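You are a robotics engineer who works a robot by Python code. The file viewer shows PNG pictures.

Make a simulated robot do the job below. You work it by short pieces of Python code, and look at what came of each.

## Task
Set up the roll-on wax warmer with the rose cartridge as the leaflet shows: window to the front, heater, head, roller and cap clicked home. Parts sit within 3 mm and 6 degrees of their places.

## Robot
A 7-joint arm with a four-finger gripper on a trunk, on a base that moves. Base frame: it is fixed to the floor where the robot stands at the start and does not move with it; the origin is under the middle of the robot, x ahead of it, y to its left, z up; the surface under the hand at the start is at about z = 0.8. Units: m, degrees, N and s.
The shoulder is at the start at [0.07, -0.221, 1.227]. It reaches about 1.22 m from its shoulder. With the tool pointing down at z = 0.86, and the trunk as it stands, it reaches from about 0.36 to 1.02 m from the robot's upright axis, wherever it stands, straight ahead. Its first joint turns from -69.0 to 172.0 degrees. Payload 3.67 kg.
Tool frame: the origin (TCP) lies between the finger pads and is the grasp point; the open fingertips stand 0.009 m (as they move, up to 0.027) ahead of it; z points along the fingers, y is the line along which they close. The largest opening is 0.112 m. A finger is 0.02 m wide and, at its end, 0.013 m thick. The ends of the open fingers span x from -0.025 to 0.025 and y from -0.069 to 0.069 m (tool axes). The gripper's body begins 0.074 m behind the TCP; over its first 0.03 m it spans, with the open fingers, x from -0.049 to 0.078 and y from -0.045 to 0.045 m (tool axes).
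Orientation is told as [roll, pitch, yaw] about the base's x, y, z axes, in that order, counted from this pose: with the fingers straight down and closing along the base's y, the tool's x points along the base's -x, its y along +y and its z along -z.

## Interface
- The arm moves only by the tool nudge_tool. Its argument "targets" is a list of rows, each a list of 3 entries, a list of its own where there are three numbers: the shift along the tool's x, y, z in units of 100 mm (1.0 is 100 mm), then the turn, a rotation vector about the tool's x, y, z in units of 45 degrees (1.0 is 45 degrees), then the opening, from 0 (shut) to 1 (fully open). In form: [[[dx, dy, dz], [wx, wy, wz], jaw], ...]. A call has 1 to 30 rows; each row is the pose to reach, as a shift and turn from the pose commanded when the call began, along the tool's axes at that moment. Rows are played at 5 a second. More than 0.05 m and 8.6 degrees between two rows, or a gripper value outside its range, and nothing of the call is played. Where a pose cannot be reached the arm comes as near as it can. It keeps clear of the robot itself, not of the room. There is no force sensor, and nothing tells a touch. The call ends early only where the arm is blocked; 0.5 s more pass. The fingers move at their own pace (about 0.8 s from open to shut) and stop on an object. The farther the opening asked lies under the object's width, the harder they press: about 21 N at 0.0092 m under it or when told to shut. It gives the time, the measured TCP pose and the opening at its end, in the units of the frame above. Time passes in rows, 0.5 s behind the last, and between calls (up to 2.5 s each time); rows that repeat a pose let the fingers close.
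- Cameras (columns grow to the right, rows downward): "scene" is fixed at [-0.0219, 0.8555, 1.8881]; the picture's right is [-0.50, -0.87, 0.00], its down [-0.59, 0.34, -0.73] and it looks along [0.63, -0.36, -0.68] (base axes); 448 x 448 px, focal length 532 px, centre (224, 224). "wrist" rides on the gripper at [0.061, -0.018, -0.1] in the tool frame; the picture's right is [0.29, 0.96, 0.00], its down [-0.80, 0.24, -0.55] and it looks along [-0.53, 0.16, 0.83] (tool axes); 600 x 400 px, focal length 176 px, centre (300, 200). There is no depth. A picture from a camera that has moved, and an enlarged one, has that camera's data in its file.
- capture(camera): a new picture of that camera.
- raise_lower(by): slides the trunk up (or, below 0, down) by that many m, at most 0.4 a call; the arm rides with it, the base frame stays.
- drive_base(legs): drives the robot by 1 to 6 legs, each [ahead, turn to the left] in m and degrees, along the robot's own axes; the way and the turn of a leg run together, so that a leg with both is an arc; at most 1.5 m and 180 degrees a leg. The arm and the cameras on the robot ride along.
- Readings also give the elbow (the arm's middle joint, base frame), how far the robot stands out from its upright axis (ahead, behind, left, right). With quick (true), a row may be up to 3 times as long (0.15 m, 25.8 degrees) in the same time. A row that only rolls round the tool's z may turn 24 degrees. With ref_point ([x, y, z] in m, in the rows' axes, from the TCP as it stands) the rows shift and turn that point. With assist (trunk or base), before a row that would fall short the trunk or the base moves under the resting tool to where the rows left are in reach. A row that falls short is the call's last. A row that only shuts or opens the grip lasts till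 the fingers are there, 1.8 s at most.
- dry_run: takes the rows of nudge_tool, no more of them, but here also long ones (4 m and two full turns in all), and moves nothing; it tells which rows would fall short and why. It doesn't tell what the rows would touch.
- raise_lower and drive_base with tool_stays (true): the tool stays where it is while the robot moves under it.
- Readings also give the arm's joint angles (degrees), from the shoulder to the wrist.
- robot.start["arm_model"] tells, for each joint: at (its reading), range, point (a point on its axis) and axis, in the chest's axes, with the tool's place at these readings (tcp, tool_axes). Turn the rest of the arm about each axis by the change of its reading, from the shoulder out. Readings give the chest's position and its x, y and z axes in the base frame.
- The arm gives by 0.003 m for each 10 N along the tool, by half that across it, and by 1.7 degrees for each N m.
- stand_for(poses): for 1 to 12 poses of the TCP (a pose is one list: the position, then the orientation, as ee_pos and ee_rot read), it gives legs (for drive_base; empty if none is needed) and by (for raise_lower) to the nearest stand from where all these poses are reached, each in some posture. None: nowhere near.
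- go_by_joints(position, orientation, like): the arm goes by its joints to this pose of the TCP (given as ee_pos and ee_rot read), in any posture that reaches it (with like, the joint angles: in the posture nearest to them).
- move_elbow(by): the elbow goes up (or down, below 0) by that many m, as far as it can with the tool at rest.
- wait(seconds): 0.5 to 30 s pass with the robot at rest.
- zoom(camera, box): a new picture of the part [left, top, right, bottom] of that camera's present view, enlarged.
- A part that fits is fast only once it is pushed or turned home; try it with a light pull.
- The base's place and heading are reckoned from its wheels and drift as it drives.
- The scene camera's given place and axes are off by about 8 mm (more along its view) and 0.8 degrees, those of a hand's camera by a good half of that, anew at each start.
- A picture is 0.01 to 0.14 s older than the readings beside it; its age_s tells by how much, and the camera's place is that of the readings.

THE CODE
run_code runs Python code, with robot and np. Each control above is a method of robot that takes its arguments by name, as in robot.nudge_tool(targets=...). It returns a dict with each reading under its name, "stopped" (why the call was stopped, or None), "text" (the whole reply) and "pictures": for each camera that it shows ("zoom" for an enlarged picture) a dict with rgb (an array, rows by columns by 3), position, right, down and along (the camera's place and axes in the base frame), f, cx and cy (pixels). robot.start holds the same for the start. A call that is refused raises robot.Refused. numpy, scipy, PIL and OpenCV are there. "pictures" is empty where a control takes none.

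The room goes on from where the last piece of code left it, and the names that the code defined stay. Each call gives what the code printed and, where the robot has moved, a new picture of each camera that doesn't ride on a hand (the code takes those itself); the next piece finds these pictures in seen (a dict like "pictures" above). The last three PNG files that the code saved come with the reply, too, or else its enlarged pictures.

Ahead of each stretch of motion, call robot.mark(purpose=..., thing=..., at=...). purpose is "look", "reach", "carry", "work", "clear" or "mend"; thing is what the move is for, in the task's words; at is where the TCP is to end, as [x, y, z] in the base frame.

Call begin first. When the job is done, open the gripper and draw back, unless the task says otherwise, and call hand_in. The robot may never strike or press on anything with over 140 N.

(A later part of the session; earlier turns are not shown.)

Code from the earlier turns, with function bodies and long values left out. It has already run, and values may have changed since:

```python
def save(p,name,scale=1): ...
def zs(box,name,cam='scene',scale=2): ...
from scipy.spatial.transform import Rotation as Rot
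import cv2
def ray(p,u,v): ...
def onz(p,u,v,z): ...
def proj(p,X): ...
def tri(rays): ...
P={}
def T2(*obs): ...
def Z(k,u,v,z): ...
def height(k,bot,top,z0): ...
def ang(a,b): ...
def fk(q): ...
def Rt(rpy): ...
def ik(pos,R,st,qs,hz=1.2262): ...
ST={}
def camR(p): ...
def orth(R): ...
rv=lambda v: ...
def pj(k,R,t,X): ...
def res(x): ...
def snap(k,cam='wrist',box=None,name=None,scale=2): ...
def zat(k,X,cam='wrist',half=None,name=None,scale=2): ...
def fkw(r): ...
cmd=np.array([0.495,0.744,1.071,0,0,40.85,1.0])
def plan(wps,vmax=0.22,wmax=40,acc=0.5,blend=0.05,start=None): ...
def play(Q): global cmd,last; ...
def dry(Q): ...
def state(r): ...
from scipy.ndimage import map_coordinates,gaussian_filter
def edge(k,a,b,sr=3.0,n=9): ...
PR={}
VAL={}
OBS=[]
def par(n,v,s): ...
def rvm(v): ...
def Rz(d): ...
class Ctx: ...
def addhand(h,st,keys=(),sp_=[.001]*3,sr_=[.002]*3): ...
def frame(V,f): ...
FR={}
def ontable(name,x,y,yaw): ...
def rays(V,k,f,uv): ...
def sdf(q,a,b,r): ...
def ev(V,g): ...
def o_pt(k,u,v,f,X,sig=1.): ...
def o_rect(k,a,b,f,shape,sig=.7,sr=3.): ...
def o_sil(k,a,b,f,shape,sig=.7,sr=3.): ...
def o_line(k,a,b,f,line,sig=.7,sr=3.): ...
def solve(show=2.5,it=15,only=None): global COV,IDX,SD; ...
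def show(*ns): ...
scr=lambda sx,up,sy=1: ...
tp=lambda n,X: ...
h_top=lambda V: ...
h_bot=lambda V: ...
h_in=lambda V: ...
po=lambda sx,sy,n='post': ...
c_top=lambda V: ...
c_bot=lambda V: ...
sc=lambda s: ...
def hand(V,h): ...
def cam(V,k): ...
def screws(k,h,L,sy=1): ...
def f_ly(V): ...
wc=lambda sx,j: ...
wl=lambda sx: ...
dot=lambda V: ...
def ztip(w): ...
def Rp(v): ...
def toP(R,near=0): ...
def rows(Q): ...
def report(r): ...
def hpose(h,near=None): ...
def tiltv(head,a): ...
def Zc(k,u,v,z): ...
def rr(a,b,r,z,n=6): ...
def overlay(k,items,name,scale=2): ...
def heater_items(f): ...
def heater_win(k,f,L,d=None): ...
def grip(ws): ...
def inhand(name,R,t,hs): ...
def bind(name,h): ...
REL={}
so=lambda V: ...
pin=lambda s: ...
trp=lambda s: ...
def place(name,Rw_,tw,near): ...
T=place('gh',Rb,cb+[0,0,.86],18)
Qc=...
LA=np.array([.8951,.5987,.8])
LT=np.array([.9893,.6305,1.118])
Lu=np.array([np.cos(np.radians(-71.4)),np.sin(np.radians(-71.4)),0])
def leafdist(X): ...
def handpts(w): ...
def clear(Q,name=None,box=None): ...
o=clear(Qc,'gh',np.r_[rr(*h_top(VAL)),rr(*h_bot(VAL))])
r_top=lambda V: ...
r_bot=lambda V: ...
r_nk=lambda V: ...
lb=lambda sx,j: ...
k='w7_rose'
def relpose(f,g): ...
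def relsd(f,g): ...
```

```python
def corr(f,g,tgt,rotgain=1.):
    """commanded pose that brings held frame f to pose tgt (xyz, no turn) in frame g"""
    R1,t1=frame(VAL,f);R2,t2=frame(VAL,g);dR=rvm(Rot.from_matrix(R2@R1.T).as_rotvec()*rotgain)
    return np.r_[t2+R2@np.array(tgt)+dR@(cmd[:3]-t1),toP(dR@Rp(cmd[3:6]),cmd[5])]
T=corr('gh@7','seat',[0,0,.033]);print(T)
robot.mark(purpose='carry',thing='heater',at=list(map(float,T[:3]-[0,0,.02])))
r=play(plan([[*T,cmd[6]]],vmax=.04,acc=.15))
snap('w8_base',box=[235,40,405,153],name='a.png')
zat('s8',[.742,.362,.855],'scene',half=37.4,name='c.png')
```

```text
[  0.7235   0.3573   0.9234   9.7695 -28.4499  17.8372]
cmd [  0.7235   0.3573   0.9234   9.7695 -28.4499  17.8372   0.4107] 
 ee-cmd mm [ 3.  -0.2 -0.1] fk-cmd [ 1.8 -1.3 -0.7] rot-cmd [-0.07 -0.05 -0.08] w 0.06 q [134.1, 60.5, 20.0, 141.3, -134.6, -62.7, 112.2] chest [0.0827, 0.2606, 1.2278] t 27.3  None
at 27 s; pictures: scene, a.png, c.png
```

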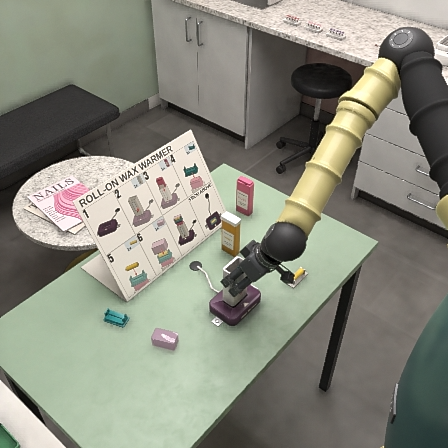

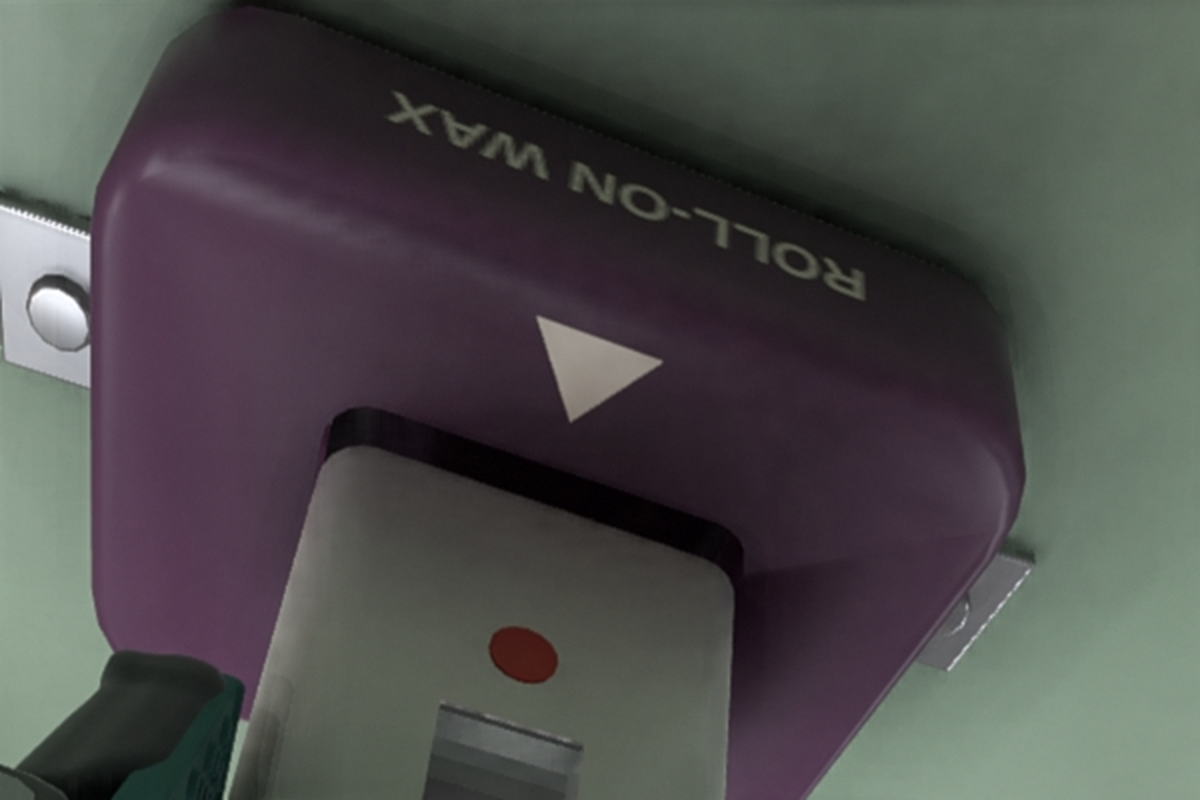

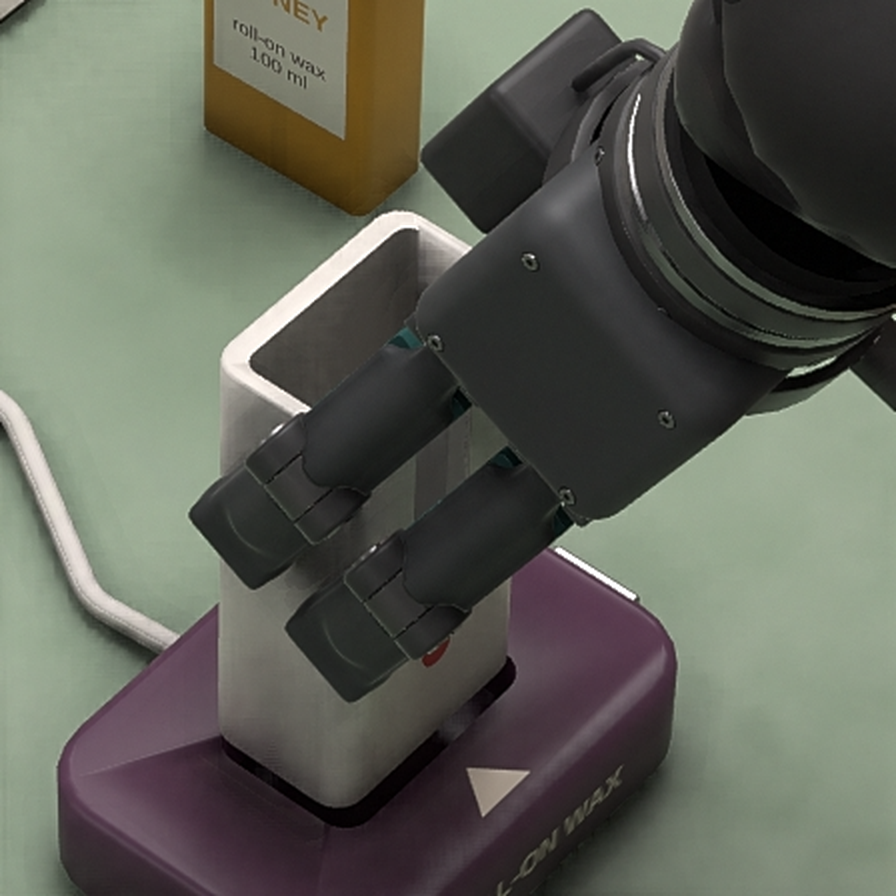

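```python
addhand('8',ST['w8_base'],['w8_base']);bind('gh','8')
k='w8_base'
o_pt(k,571,423,'base',trp(0));o_pt(k,536,315,'base',trp(-1));o_pt(k,664,361,'base',trp(1));o_pt(k,1034,563,'base',po(1,1,'tab'),1.5);o_pt(k,947,671,'base',po(1,-1,'tab'),1.5);o_pt(k,57,316,'base',sc(-1),1.5)
o_rect(k,(390,411),(710,521),'base',so,1);o_rect(k,(390,450),(700,559),'gh@8',h_bot,1);o_pt(k,523,655,'gh@8',dot)
k='s8'
screws(k,'H8',[(529,262),(667,419),(434,343),(567,497)])
o_rect(k,(232,338),(372,218),'gh@8',h_top,1);o_rect(k,(256,350),(385,238),'gh@8',h_in,1)
o_rect(k,(235,753),(315,802),'gh@8',h_bot,.7);o_rect(k,(375,793),(495,680),'gh@8',h_bot,.7)
o_sil(k,(220,375),(220,465),'gh@8',h_top);o_sil(k,(219,570),(219,720),'gh@8',h_top);o_sil(k,(511,570),(509,645),'gh@8',h_top)
o_rect(k,(240,772),(315,820),'base',so,1);o_rect(k,(380,809),(430,762),'base',so,1)
solve();print(relpose('gh@8','seat'),relsd('gh@8','seat'));print(hpose('8')-cmd[:6]);show('sock','hd')
```

```text
iters 15 rms 0.51 494
  res 216 s_rose rose rect [354. 256. 480. 314.] [-2.  -3.2]
  res 224 w7_rose rose rect [399. 643. 559. 729.] [-2.8  4.1]
(array([-0.0003,  0.0018,  0.0336]), array([ 0.0054,  0.1688, -0.0868])) [0.0002 0.0002 0.0005 0.1572 0.143  0.2438]
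[ 0.0023 -0.0003 -0.0007 -0.0957 -0.0009 -0.0431]
sock [0.0607 0.0391 0.0081 0.0295] +- [0.0003 0.0004 0.0014 0.0004]
hd [0.0595 0.0376 0.0063 0.1145] +- [0.0002 0.0002 0.0004 0.0003]
at 27 s; pictures: none, as the robot has not moved
```

```python
import inspect
def obs_args(o):
    c=inspect.getclosurevars(o['fn']).nonlocals;return c
def pts3(o):
    c=obs_args(o)
    if o['tag']=='pt': return np.array([ev(VAL,c['X'])],float)
    og,d=rays(VAL,o['k'],o['f'],o['uv'])
    if o['tag']=='rect': z=c['shape'](VAL)[3];return og+d*((z-og[2])/d[:,2])[:,None]
    if o['tag']=='sil':
        A,B,r=c['shape'](VAL)[:3];out=[]
        for di in d:
            t0=-(og[:2]@di[:2])/(di[:2]@di[:2]);X=og+di*(t0+np.linspace(-.04,.04,400)/np.linalg.norm(di[:2]))[:,None];out.append(X[np.argmin(sdf(X,A,B,r))])
        return np.array(out)
    L=np.array(ev(VAL,c['line']),float);e=(L[1]-L[0])/np.linalg.norm(L[1]-L[0]);out=[]
    for di in d:
        s=np.linalg.lstsq(np.stack([e,-di],1),og-L[0],rcond=None)[0];out.append(L[0]+e*s[0])
    return np.array(out)
def track(k0,k1,uv0,uv1,hs=7,sr=10):
    s=P[k1]['f']/P[k0]['f']
    def patch(k,c,h,sc):
        g=np.arange(-h,h+.01,.25)*sc;U,V=np.meshgrid(c[0]+g-.5,c[1]+g-.5)
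        return np.stack([map_coordinates(P[k]['rgb'][...,i].astype(np.float32),[V,U],order=1,mode='nearest') for i in range(3)],-1)
    m=cv2.matchTemplate(patch(k1,uv1,hs+sr,1),patch(k0,uv0,hs,1/s),cv2.TM_CCOEFF_NORMED);_,mx,_,loc=cv2.minMaxLoc(m)
    return uv1+np.array(loc)*.25-sr,mx
def retrack(pairs,h0,h1,fmap=None,sr=4):
    """copy the observations of pictures k0 to k1 after a small move"""
    def nf(f):
        if fmap and f in fmap: return fmap[f]
        if f=='H'+h0: return 'H'+h1
        if f.endswith('@'+h0): bind(f.split('@')[0],h1);return f.split('@')[0]+'@'+h1
        return f
    olds=[(o,k1,nf(o['f']),pts3(o)) for k0,k1 in pairs for o in OBS if o['k']==k0]
    def pred(k1,f,X): Rf,tf=frame(VAL,f);return pj(k1,*cam(VAL,k1),X@Rf.T+tf)
    def inside(k,q): H,W=P[k]['rgb'].shape[:2];return (q>3).all() and (q<[W-3,H-3]).all()
    own=['H'+h1]+[v.split('@')[0] for v in (fmap or {}).values()]
    for o,k1,f,X in olds:
        if o['tag']=='pt':
            q=pred(k1,f,X)[0]
            if not inside(k1,q): continue
            q,sc_=track(o['k'],k1,o['uv'][0],q);c=obs_args(o)
            if sc_>.75: o_pt(k1,*(q*2),f,c['X'],c['sig'])
    solve(99,only=set(own))
    for o,k1,f,X in olds:
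        if o['tag']!='pt':
            q=pred(k1,f,X);c=obs_args(o)
            if not inside(k1,q): continue
            {'rect':o_rect,'sil':o_sil,'line':o_line}[o['tag']](k1,q[0]*2,q[1]*2,f,c['line' if o['tag']=='line' else 'shape'],c['sig'],sr)
    solve(only=set(own))
BOX={}
def again(k0,k1,name=None):
    p=P[k0];cam_='scene' if k0[0]=='s' else 'wrist';b=P['s0'] if cam_=='scene' else P['w0'];s=p['f']/b['f'];H,W=p['rgb'].shape[:2]
    l=b['cx']-p['cx']/s;t=b['cy']-p['cy']/s
    return snap(k1,cam_,[max(l,0),max(t,0),l+W/s,t+H/s],name)
for i in (224,216): del OBS[i]
T=corr('gh@8','seat',[0,0,.0312],0);print(T)
r=play([[*T,cmd[6]]])
again('w8_base','w9_base','a.png');again('s8','s9','c.png');addhand('9',ST['s9'],['w9_base'])
retrack([('w8_base','w9_base'),('s8','s9')],'8','9');print(relpose('gh@9','seat'));print(hpose('9')-cmd[:6])
```

```text
[  0.7219   0.3565   0.921    9.7695 -28.4499  17.8372]
cmd [  0.7219   0.3565   0.921    9.7695 -28.4499  17.8372   0.4107] 
 ee-cmd mm [ 1.4 -1.6 -1.1] fk-cmd [ 1.5 -0.9 -0.5] rot-cmd [-0.07 -0.05 -0.08] w 0.06 q [133.7, 60.5, 20.0, 141.5, -135.3, -62.8, 112.7] chest [0.0828, 0.2604, 1.2278] t 27.8  None
iters 4 rms 0.48 20
iters 4 rms 0.89 38
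  res 255 w9_base base rect [384. 449. 703. 556.] [-3.2 -3.4]
(array([ 0.0002, -0.0005,  0.0308]), array([ 0.0369,  0.2159, -0.0621]))
[ 0.0019 -0.0007 -0.0011 -0.0331 -0.0136 -0.031 ]
at 28 s; pictures: scene, a.png, c.png
```

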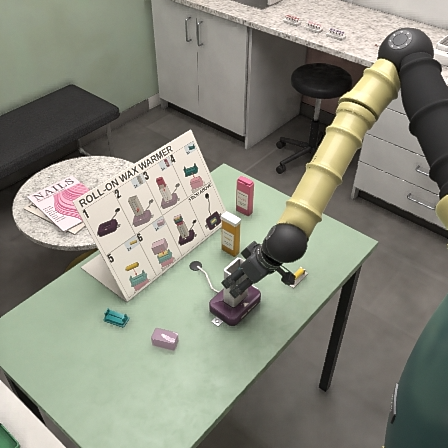

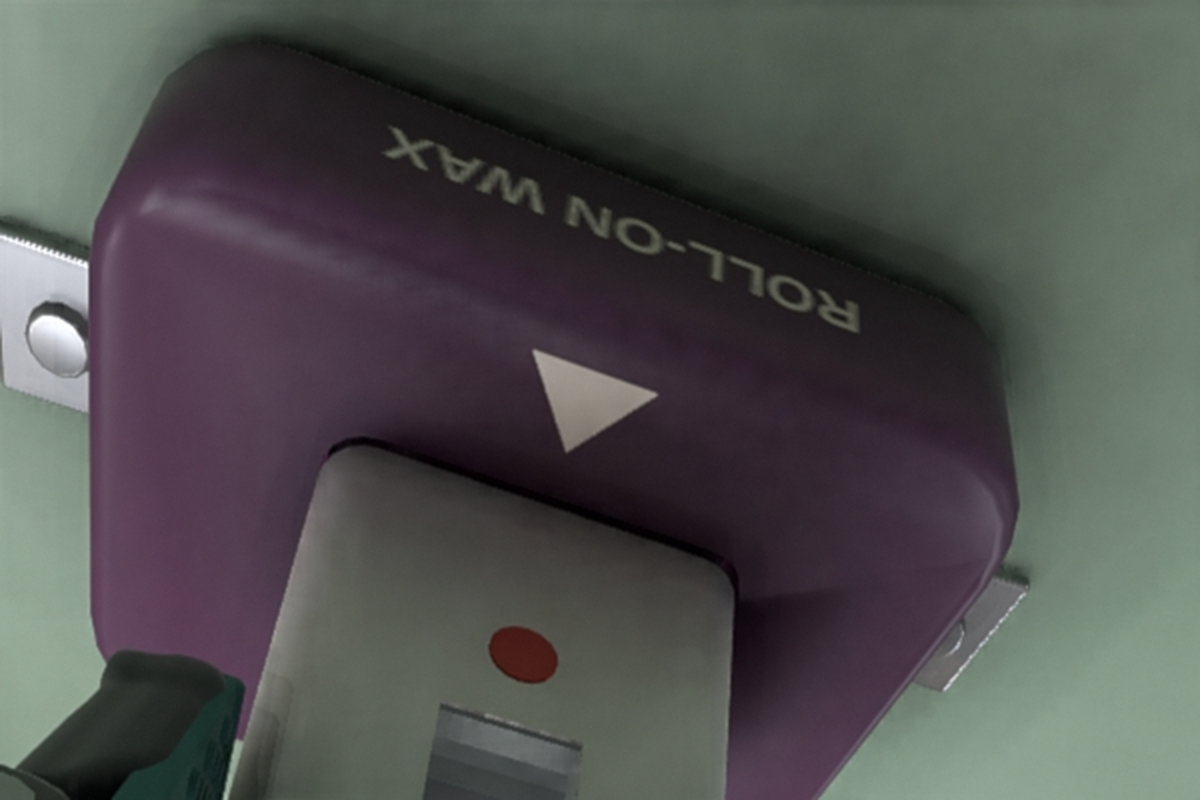

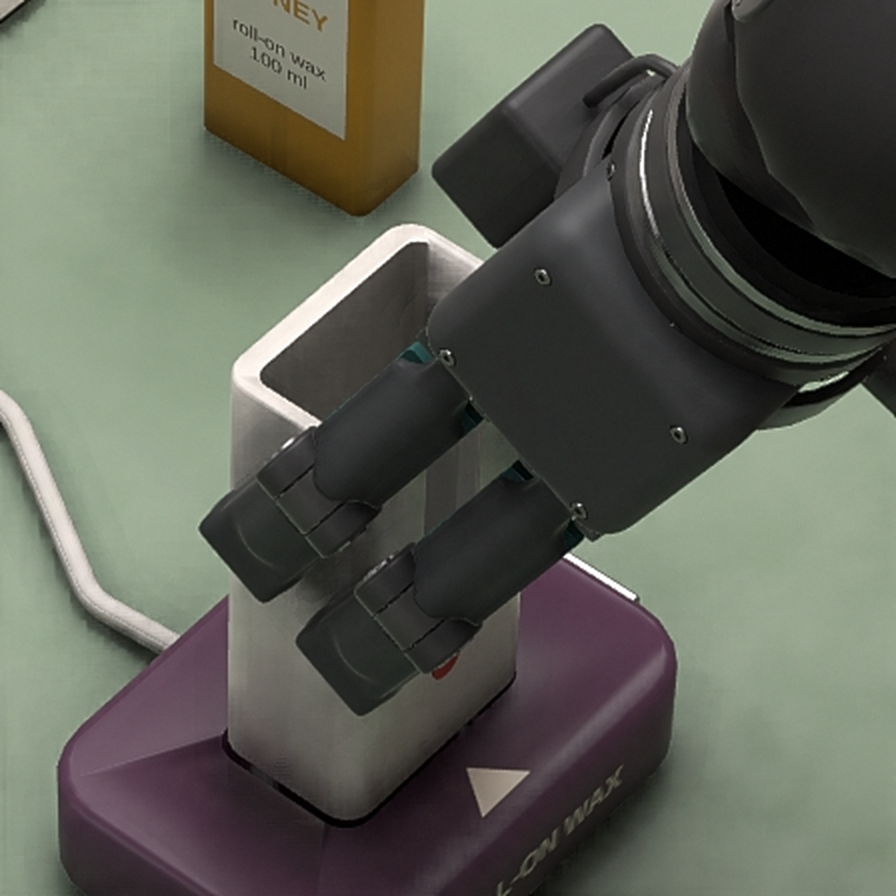

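```python
del OBS[255]
T=corr('gh@9','seat',[0,0,.0105],0);print(T)
robot.mark(purpose='work',thing='heater',at=list(map(float,T[:3])))
r=play(plan([[*T,cmd[6]]],vmax=.025,acc=.1))
again('w8_base','w10_base','a.png');again('s8','s10','c.png');again('w7_heater','w10_heater','b.png');addhand('10',ST['s10'],['w10_base','w10_heater'])
```

```text
[  0.7223   0.3569   0.9007   9.7695 -28.4499  17.8372]
cmd [  0.7223   0.3569   0.9007   9.7695 -28.4499  17.8372   0.4107] 
 ee-cmd mm [ 0.7 -1.5  2. ] fk-cmd [ 1.1 -0.3  3.2] rot-cmd [-0.03 -0.35 -0.  ] w 0.06 q [130.6, 59.9, 20.6, 140.8, -137.9, -62.7, 114.5] chest [0.0824, 0.2604, 1.228] t 29.3  None
at 29 s; pictures: scene, a.png, c.png, b.png
```

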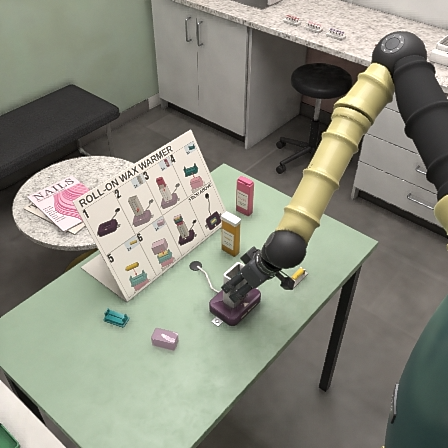

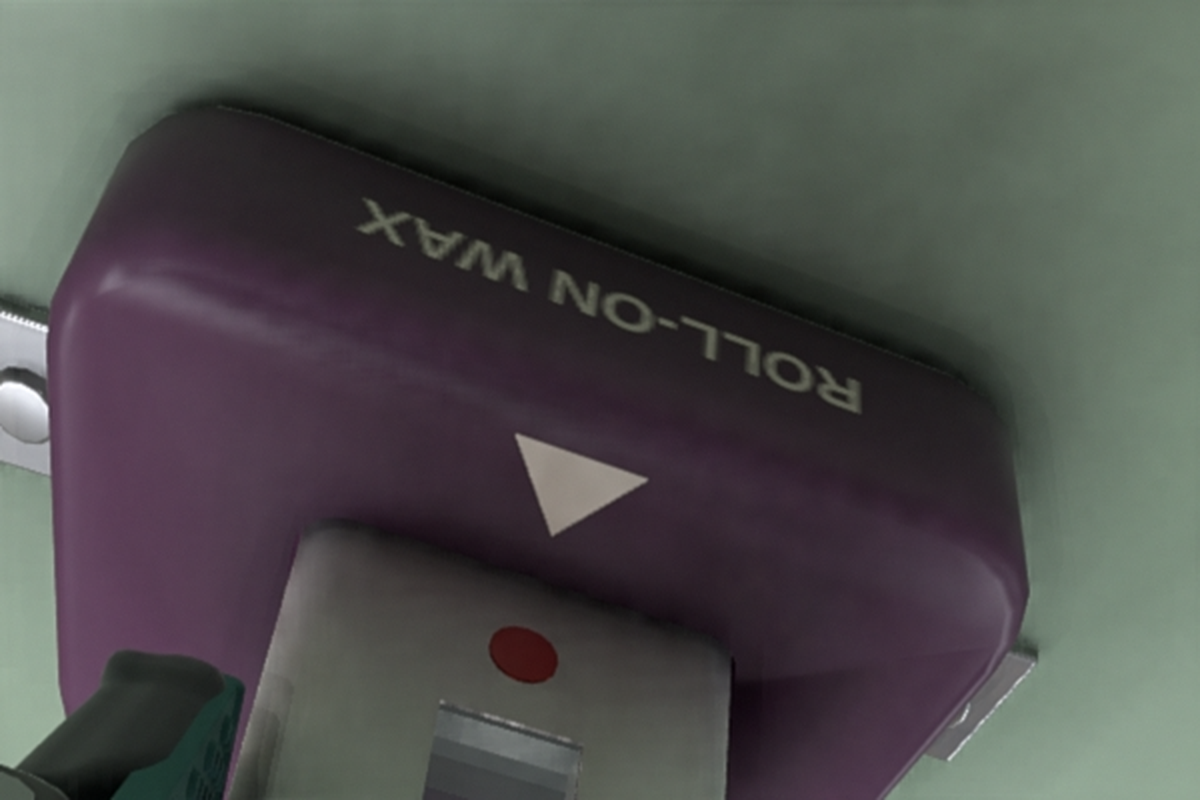

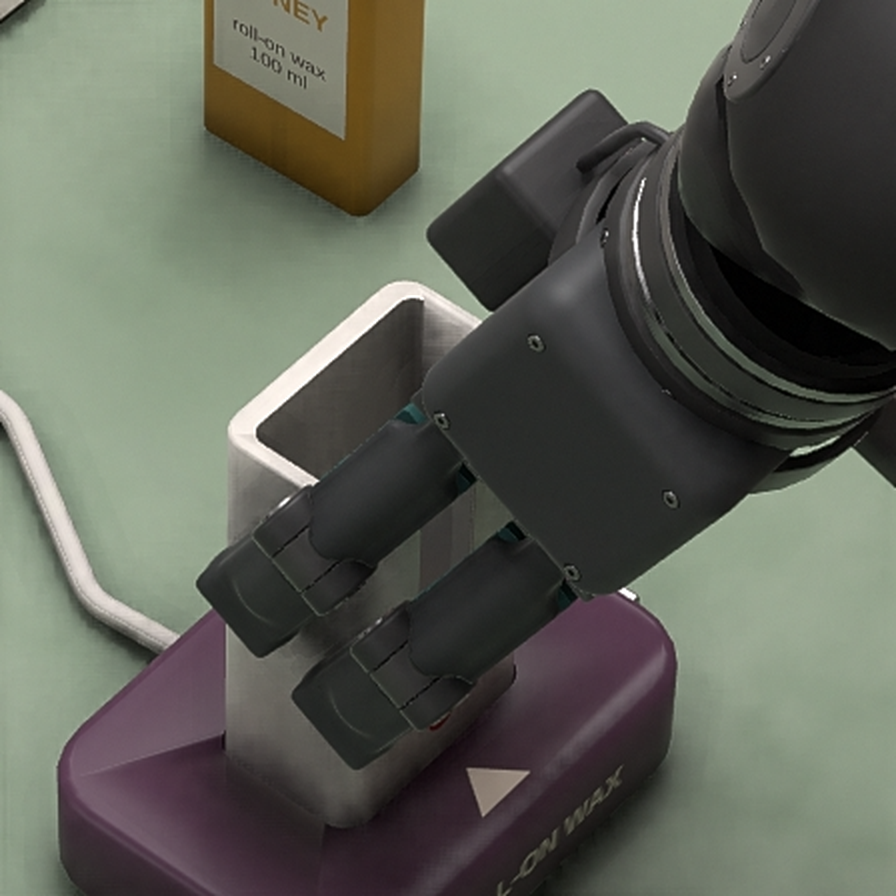

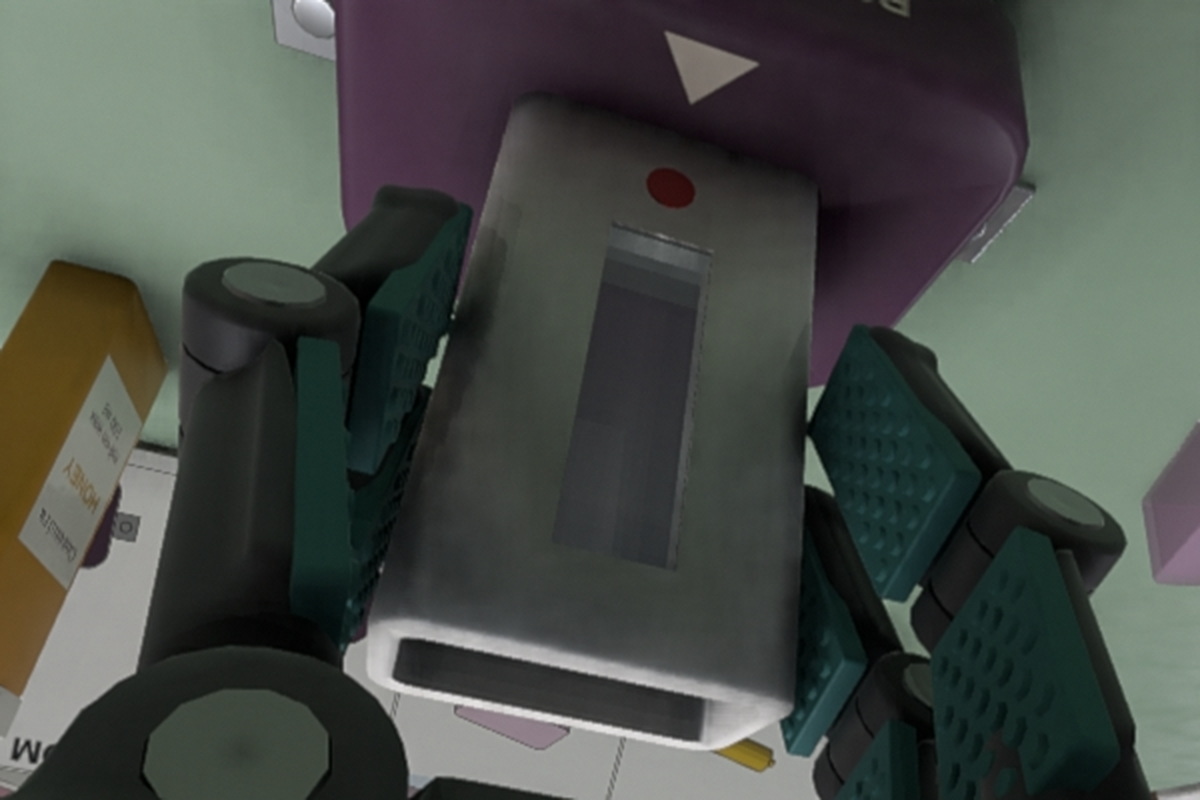

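```python
def keep(k,f,tags):
    for o in [o for o in OBS if o['k']==k and o['f']==f and o['tag'] in tags]:
        OBS[:]=[a for a in OBS if a is not o]
def drop(show=3.):
    n=len(OBS);OBS[:]=[o for o in OBS if 'r' not in o or np.abs(o['r']).max()<show];print('dropped',n-len(OBS))
def drop_low(k,f,z):
    OBS[:]=[o for o in OBS if not(o['k']==k and o['f']==f and o['tag']=='rect' and obs_args(o)['shape'](VAL)[3]<z)]
retrack([('w8_base','w10_base'),('s8','s10')],'8','10')
for k in ('w10_base','s10'): drop_low(k,'gh@10',.01);keep(k,'base',['rect'])
solve(only=['H10']);print(relpose('gh@10','seat'))
z10=cmd[2]
robot.mark(purpose='work',thing='heater',at=list(map(float,cmd[:3]-[0,0,.001])))
r=play(plan([[cmd[0],cmd[1],cmd[2]-.005,*cmd[3:]]],vmax=.015,acc=.1))
again('w8_base','w11_base','a.png');again('s8','s11','c.png');addhand('11',ST['s11'],['w11_base'],sr_=[.01]*3)
retrack([('w10_base','w11_base'),('s10','s11')],'10','11');print(relpose('gh@11','seat'))
```

```text
iters 4 rms 0.74 18
iters 6 rms 2.29 36
  res 274 w10_base base rect [360. 530. 697. 639.] [-3.4 -3.4]
  res 275 w10_base gh@10 rect [389. 455. 699. 561.] [-1.8 -2.5]
  res 278 s10 gh@10 rect [243. 811. 324. 858.] [ 0.3 -4.6]
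  res 279 s10 gh@10 rect [370. 847. 494. 741.] [-6.6 -0.7]
  res 280 s10 gh@10 sil [234. 447. 228. 534.] [-3.5 -0. ]
  res 282 s10 gh@10 sil [523. 636. 503. 708.] [ 5.4 -5.6]
iters 4 rms 1.8 28
  res 276 s10 gh@10 sil [234. 447. 228. 534.] [-3.6 -0.2]
  res 278 s10 gh@10 sil [523. 636. 503. 708.] [ 5.6 -5.5]
(array([-0.0002,  0.0001,  0.0141]), array([ 0.2294,  0.0573, -0.0265]))
cmd [  0.7223   0.3569   0.8957   9.7695 -28.4499  17.8372   0.4107] 
 ee-cmd mm [ 0.4 -1.5  6.6] fk-cmd [ 1.4 -1.1  6.6] rot-cmd [-0.04 -0.98  0.12] w 0.06 q [130.2, 59.7, 20.7, 140.9, -138.9, -63.3, 115.2] chest [0.0818, 0.2592, 1.2265] t 30.1  None
iters 4 rms 0.64 18
iters 7 rms 2.32 28
  res 284 w11_base base pt [ 16. 399.] [2.6 1.4]
  res 292 s11 gh@11 sil [526. 639. 499. 709.] [ 8.8 -6.6]
(array([-0.    ,  0.0007,  0.0142]), array([ 0.8476, -0.1778,  0.0553]))
at 30 s; pictures: scene, a.png, c.png
```

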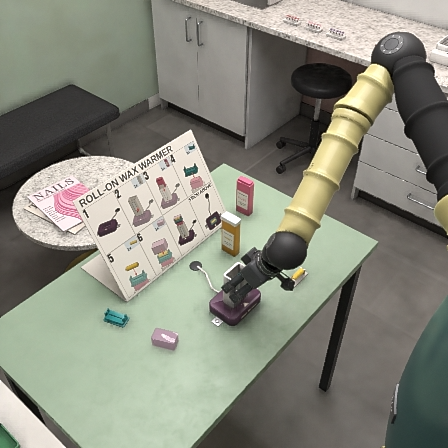

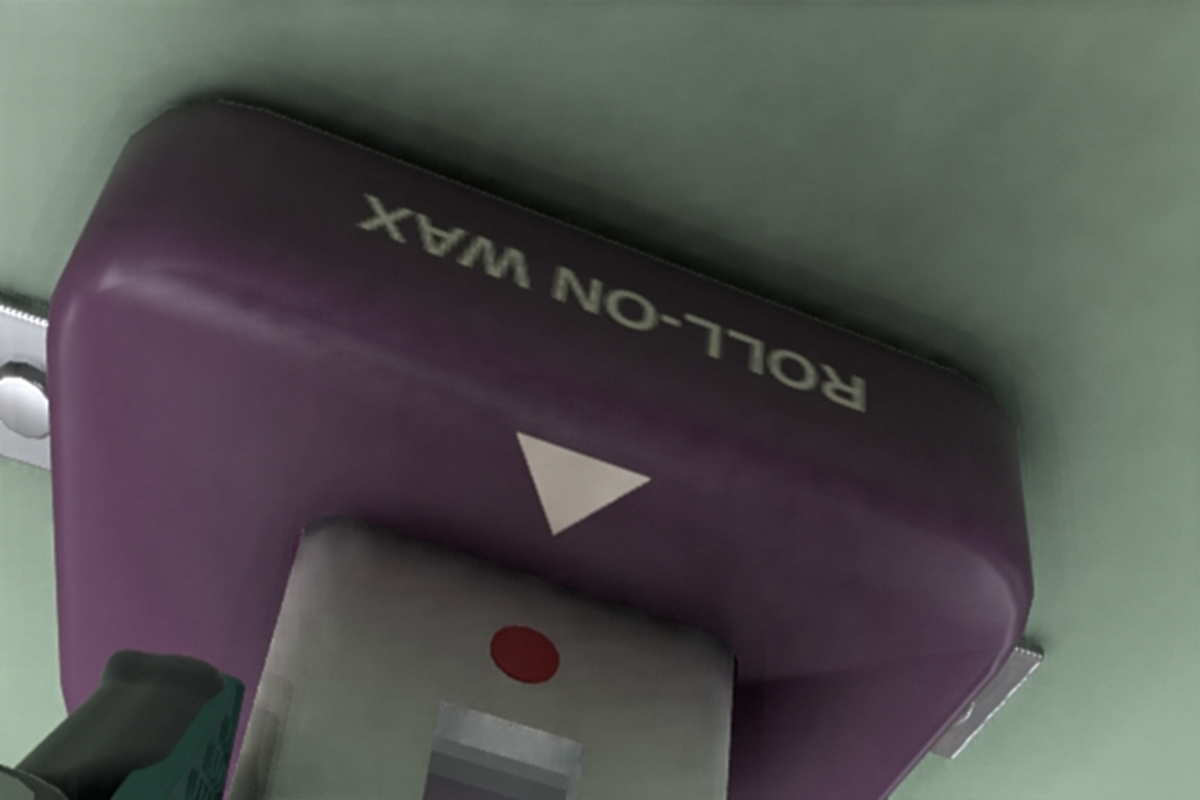

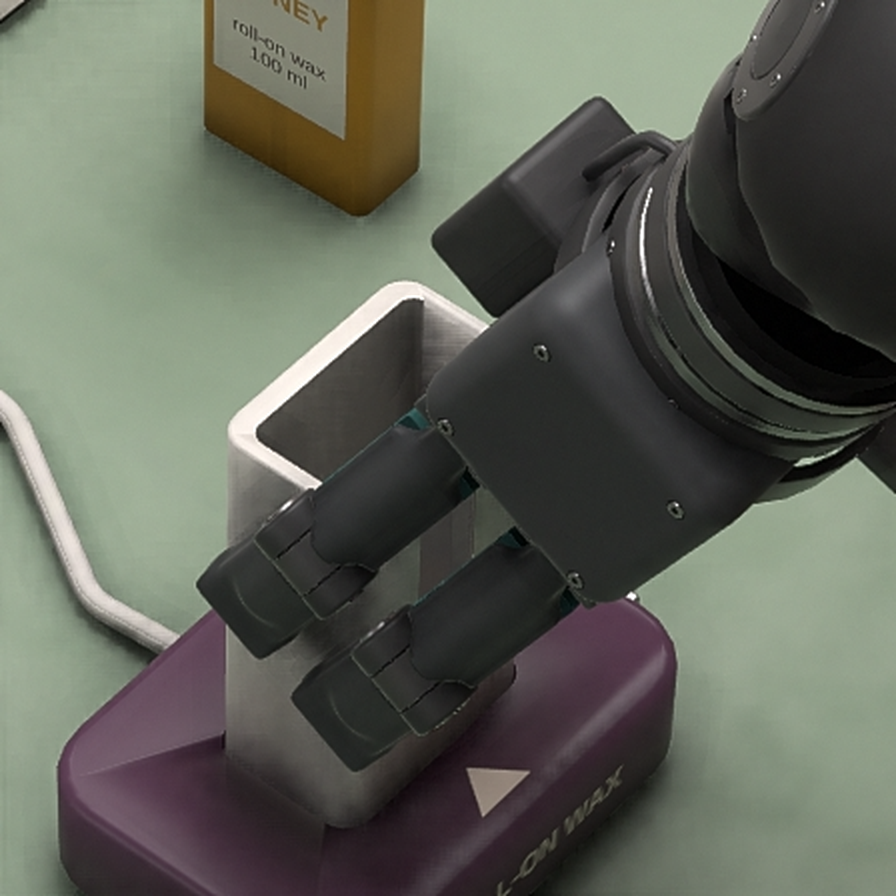

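```python
drop(3)
robot.mark(purpose='work',thing='heater',at=[float(cmd[0]),float(cmd[1]),0.905])
r=play(plan([[cmd[0],cmd[1],.9068,*cmd[3:]]],vmax=.03,acc=.15))
again('s8','s12','c.png')
for k in ['s10','s11','s12']:
    print(k,edge(k,(240,412),(380,290),5).ravel(),edge(k,(265,422),(395,305),5).ravel())
```

```text
dropped 3
cmd [  0.7223   0.3569   0.9068   9.7695 -28.4499  17.8372   0.4107] 
 ee-cmd mm [ 1.  -0.5  0.1] fk-cmd [-0.  -1.2 -0.8] rot-cmd [-0.31 -0.34  0.02] w 0.06 q [131.2, 59.7, 20.5, 141.0, -137.2, -62.9, 114.3] chest [0.0821, 0.2594, 1.2263] t 31.1  None
s10 [119.7121 205.6696 189.9499 144.9425] [131.8781 210.309  198.0003 153.0559]
s11 [119.7128 205.6704 189.9434 144.935 ] [131.8965 210.3295 197.9957 153.0508]
s12 [116.9374 202.4855 186.963  141.515 ] [129.2232 207.3591 194.8025 149.5027]
at 31 s; pictures: scene, c.png
```

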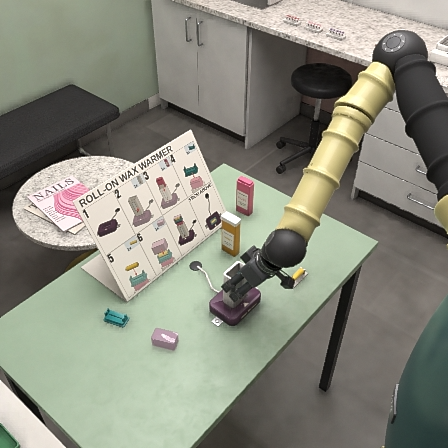

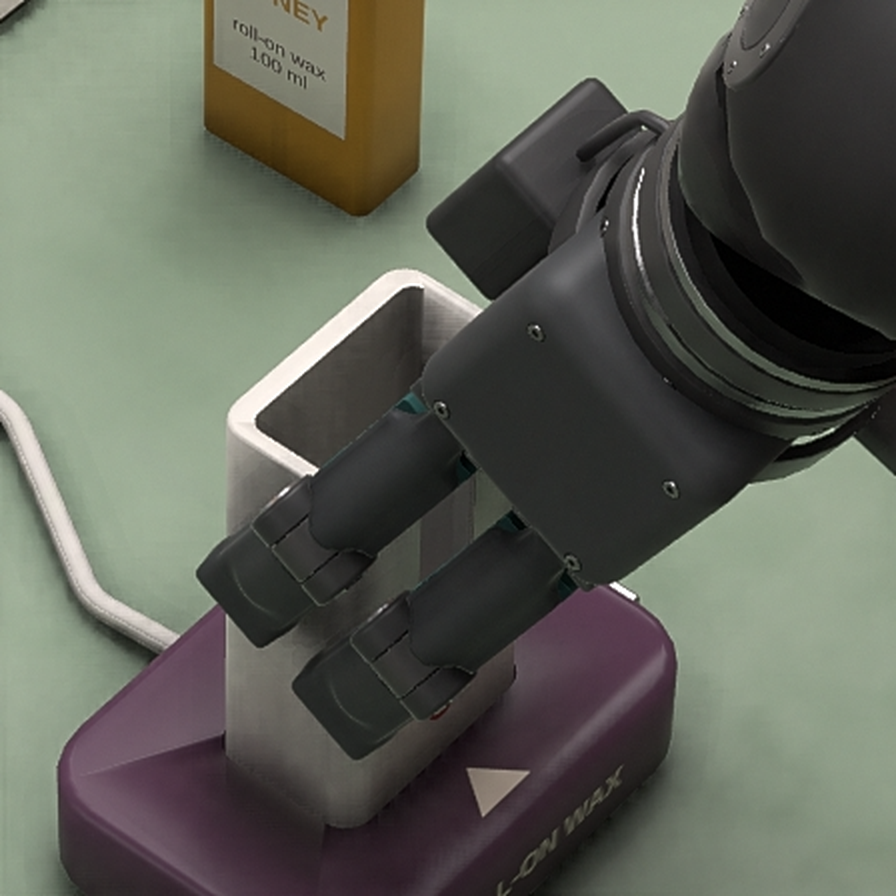

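```python
def rimtest(ks):
    for k in ks:
        e=[edge(k,(240,412),(380,290),5),edge(k,(265,422),(395,305),5),edge(k,(228,450),(227,520),4),edge(k,(226,660),(226,730),4),edge(k,(428,288),(470,312),5),edge(k,(268,449),(300,469),5)]
        print(k,np.round(np.concatenate([x.mean(0) for x in e]),2))
robot.mark(purpose='work',thing='heater',at=[float(cmd[0]),float(cmd[1]),0.903])
r=play(plan([[cmd[0],cmd[1],.8985,*cmd[3:]]],vmax=.02,acc=.15))
again('s8','s13','c.png');rimtest(['s10','s11','s12','s13'])
X=np.array([.742,.362,.928]);Rs,ts=cam(VAL,'s13');print('px per mm up',pj('s13',Rs,ts,X+[0,0,.001])-pj('s13',Rs,ts,X))
```

```text
cmd [  0.7223   0.3569   0.8985   9.7695 -28.4499  17.8372   0.4107] 
 ee-cmd mm [-0.3 -1.2  5. ] fk-cmd [ 0.7 -0.7  3.8] rot-cmd [-0.15 -0.49  0.04] w 0.06 q [130.3, 59.7, 20.7, 140.8, -138.4, -62.9, 114.8] chest [0.0816, 0.2592, 1.2266] t 31.8  None
s10 [154.83 175.31 164.94 181.68 115.26 242.52 112.85 347.5  224.34 150.28
 142.29 229.04]
s11 [154.83 175.3  164.95 181.69 114.54 242.51 112.86 347.5  224.33 150.3
 142.26 229.09]
s12 [151.95 172.   162.01 178.43 115.42 242.52 112.74 347.5  226.77 146.02
 144.54 225.43]
s13 [156.06 176.72 166.22 183.11 115.9  242.53 113.06 347.5  223.69 151.41
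 141.53 230.26]
px per mm up [ 0.0504 -1.6587]
at 32 s; pictures: scene, c.png
```

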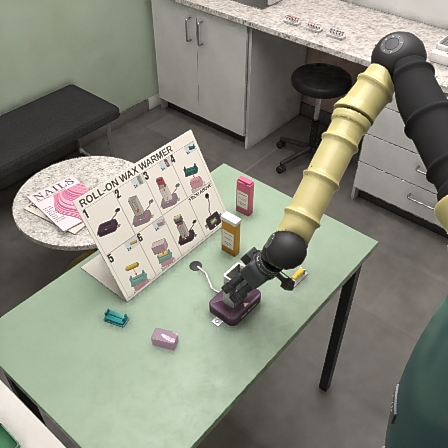

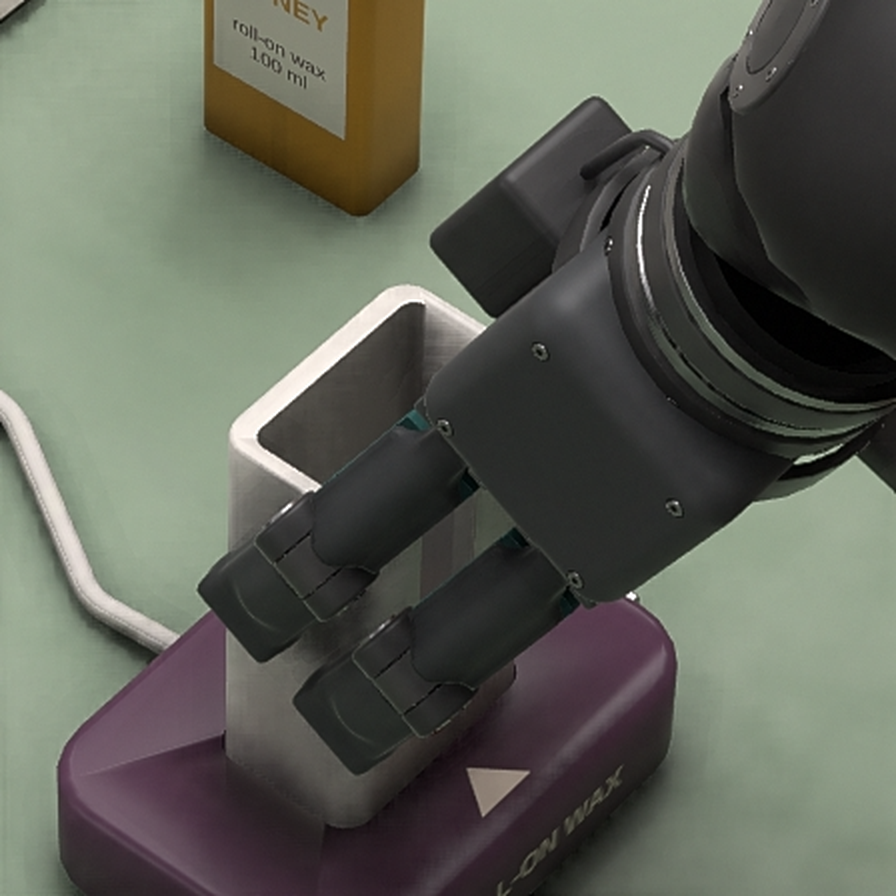

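```python
r=play(plan([[cmd[0],cmd[1],.9030,*cmd[3:]]],vmax=.02,acc=.15))
again('s8','s14','c.png');rimtest(['s10','s12','s13','s14'])
```

```text
cmd [  0.7223   0.3569   0.903    9.7695 -28.4499  17.8372   0.4107] 
 ee-cmd mm [ 0.  -1.2  0.6] fk-cmd [ 0.5 -0.3 -0.4] rot-cmd [-0.16 -0.29  0.14] w 0.06 q [130.6, 59.8, 20.6, 140.9, -138.0, -62.8, 114.6] chest [0.0827, 0.26, 1.2265] t 32.4  None
s10 [154.83 175.31 164.94 181.68 115.26 242.52 112.85 347.5  224.34 150.28
 142.29 229.04]
s12 [151.95 172.   162.01 178.43 115.42 242.52 112.74 347.5  226.77 146.02
 144.54 225.43]
s13 [156.06 176.72 166.22 183.11 115.9  242.53 113.06 347.5  223.69 151.41
 141.53 230.26]
s14 [155.62 176.21 165.75 182.59 114.39 242.51 112.93 347.5  223.69 151.41
 141.56 230.21]
at 32 s; pictures: scene, c.png
```

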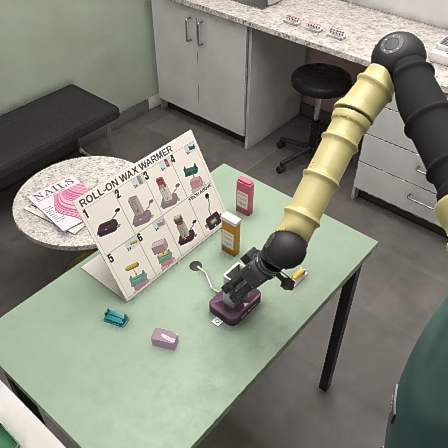

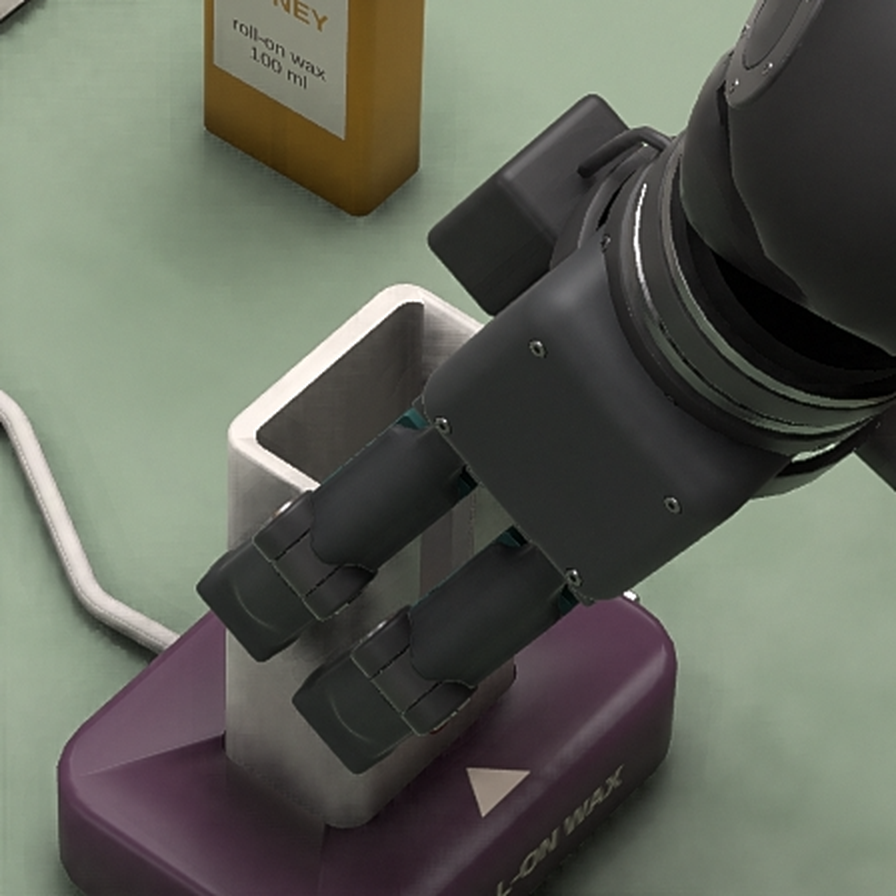

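```python
again('w8_base','w14_base','a.png');again('w7_heater','w14_heater','b.png');addhand('14',ST['s14'],['w14_base','w14_heater'],sr_=[.01]*3)
OBS[:]=[o for o in OBS if o['f'] not in('gh@10','gh@11','gh@9')]
def freeframe(name,base,xyz,sig=(.003,.03)):
    par(name,[*xyz,0,0,0],[sig[0]]*3+[sig[1]]*3)
    def f(V):
        R,t=frame(V,base);x=V[name];return R@rvm(x[3:]),t+R@x[:3]
    FR[name]=f
def blob(k,u,v,r=25):
    im=P[k]['rgb'].astype(float);x0,y0=int(u/2-r),int(v/2-r);a=im[y0:y0+2*r,x0:x0+2*r];s=a[...,0]-a[...,1];lo=np.median(s[0]);w=np.clip((s-lo)/(np.percentile(s,90)-lo)*2-.5,0,1)
    yy,xx=np.mgrid[:2*r,:2*r];return 2*(x0+.5+(w*xx).sum()/w.sum()),2*(y0+.5+(w*yy).sum()/w.sum())
retrack([('w11_base','w14_base'),('s11','s14')],'11','14')
for n in ['10','11','14']:
    f='q'+n;freeframe(f,'seat',[0,0,.014]);k='s'+n
    o_rect(k,(240,412),(380,290),f,h_top,.3,5);o_rect(k,(265,422),(395,305),f,h_in,.3,5);o_rect(k,(428,288),(470,312),f,h_top,.3,5);o_rect(k,(268,449),(300,469),f,h_in,.3,5);o_sil(k,(226,660),(226,730),f,h_top,.3,4)
    k='w'+n+'_base';o_pt(k,*blob(k,523,655),f,dot,.3);o_sil(k,(300,545),(265,680),f,h_top,.5);o_sil(k,(733,690),(729,790),f,h_top,.5)
    if n!='11':
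        k='w'+n+'_heater';o_rect(k,(410,639),(695,697),f,h_in,.5);o_rect(k,(410,682),(695,738),f,lambda V:[*V['hi'],.004,V['hd'][3]],3)
    solve(only=[f,'H'+n]);x=VAL[f];print(n,np.round(x[:3]*1e3,2),np.round(np.degrees(x[3:]),2),'sd',np.round(SD[f][:3]*1e3,2),np.round(np.degrees(SD[f][3:]),2),hpose(n))
```

```text
iters 5 rms 0.57 18
iters 1 rms 0.57 18
iters 4 rms 0.77 38
10 [-0.3  -0.05 13.66] [-0.05  0.28 -0.09] sd [0.15 0.16 0.22] [0.11 0.11 0.19] [  0.7241   0.3566   0.9026   9.7943 -28.639   17.9372]
iters 4 rms 0.72 34
11 [-0.34 -0.12 13.7 ] [-0.08  0.28 -0.1 ] sd [0.15 0.17 0.23] [0.11 0.12 0.19] [  0.7241   0.3567   0.9018  10.0314 -29.2482  18.1406]
iters 4 rms 0.68 38
14 [-0.9  -0.62 13.55] [-0.08  0.28  0.01] sd [0.15 0.17 0.23] [0.11 0.12 0.19] [  0.7234   0.357    0.9022   9.874  -28.6486  18.2181]
at 32 s; pictures: a.png, b.png
```

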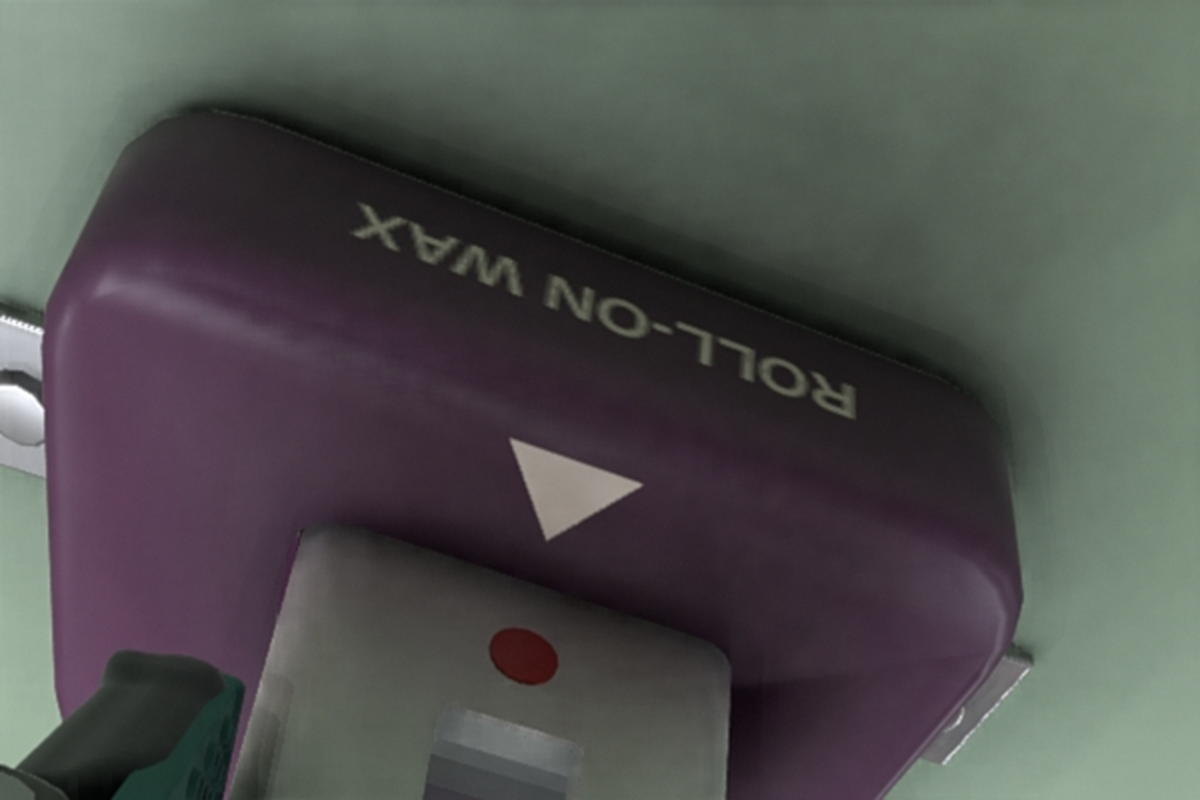

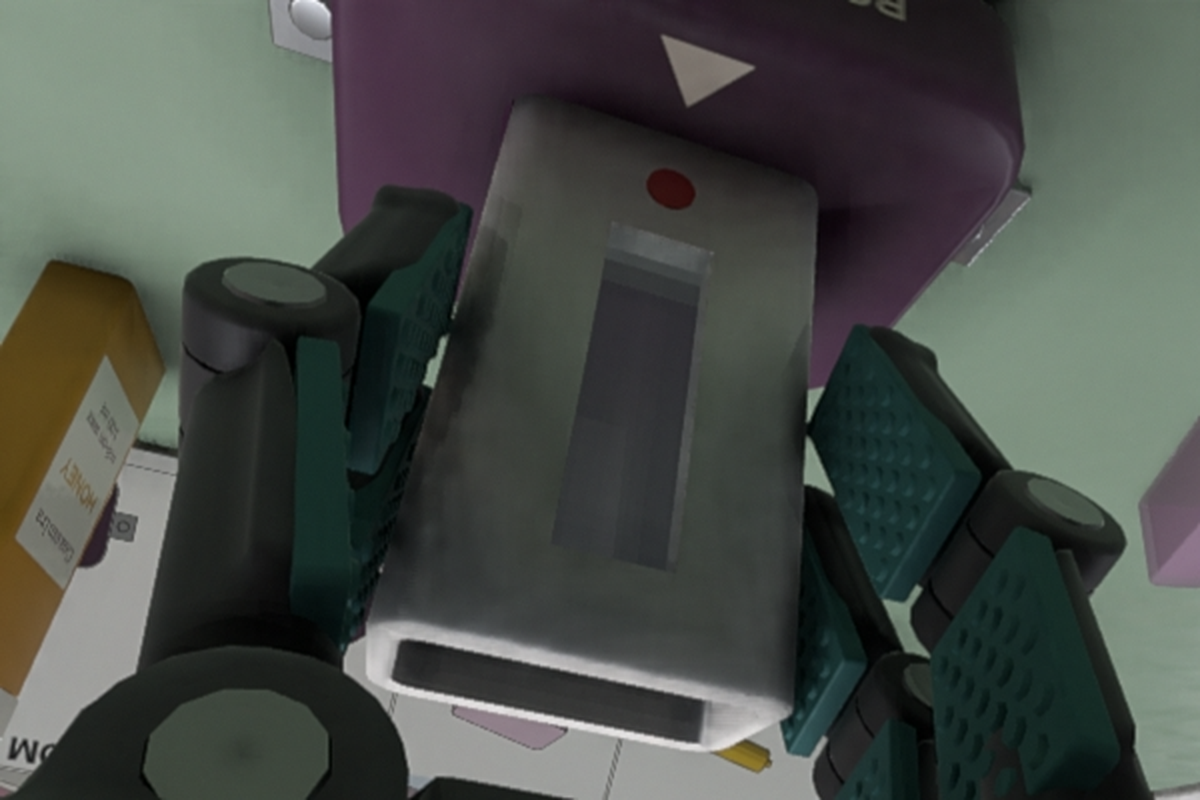

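```python
robot.mark(purpose='mend',thing='heater',at=[float(cmd[0]),float(cmd[1]),0.903])
c=cmd.copy();dxy=(Rz(VAL['base'][2]+180)@[.0003,.0004,0])[:2]
Q=np.r_[plan([[c[0]+dxy[0],c[1]+dxy[1],.9160,*c[3:]]],vmax=.04,acc=.2),plan([[c[0]+dxy[0],c[1]+dxy[1],.8985,*c[3:]]],vmax=.025,acc=.1,start=[c[0]+dxy[0],c[1]+dxy[1],.9160,*c[3:]])]
r=play(Q)
again('s8','s15','c.png');rimtest(['s10','s11','s13','s14','s15'])
```

```text
cmd [  0.7228   0.3567   0.8985   9.7695 -28.4499  17.8372   0.4107] 
 ee-cmd mm [ 0.3 -0.9  4.2] fk-cmd [-0.1 -1.1  5. ] rot-cmd [-0.01 -0.24  0.1 ] w 0.06 q [130.6, 60.0, 20.5, 140.7, -138.1, -62.5, 114.4] chest [0.0806, 0.2593, 1.2279] t 34.2  None
s10 [154.83 175.31 164.94 181.68 115.26 242.52 112.85 347.5  224.34 150.28
 142.29 229.04]
s11 [154.83 175.3  164.95 181.69 114.54 242.51 112.86 347.5  224.33 150.3
 142.26 229.09]
s13 [156.06 176.72 166.22 183.11 115.9  242.53 113.06 347.5  223.69 151.41
 141.53 230.26]
s14 [155.62 176.21 165.75 182.59 114.39 242.51 112.93 347.5  223.69 151.41
 141.56 230.21]
s15 [154.81 175.28 164.94 181.68 114.09 242.5  112.87 347.5  224.32 150.31
 142.26 229.09]
at 34 s; pictures: scene, c.png
```

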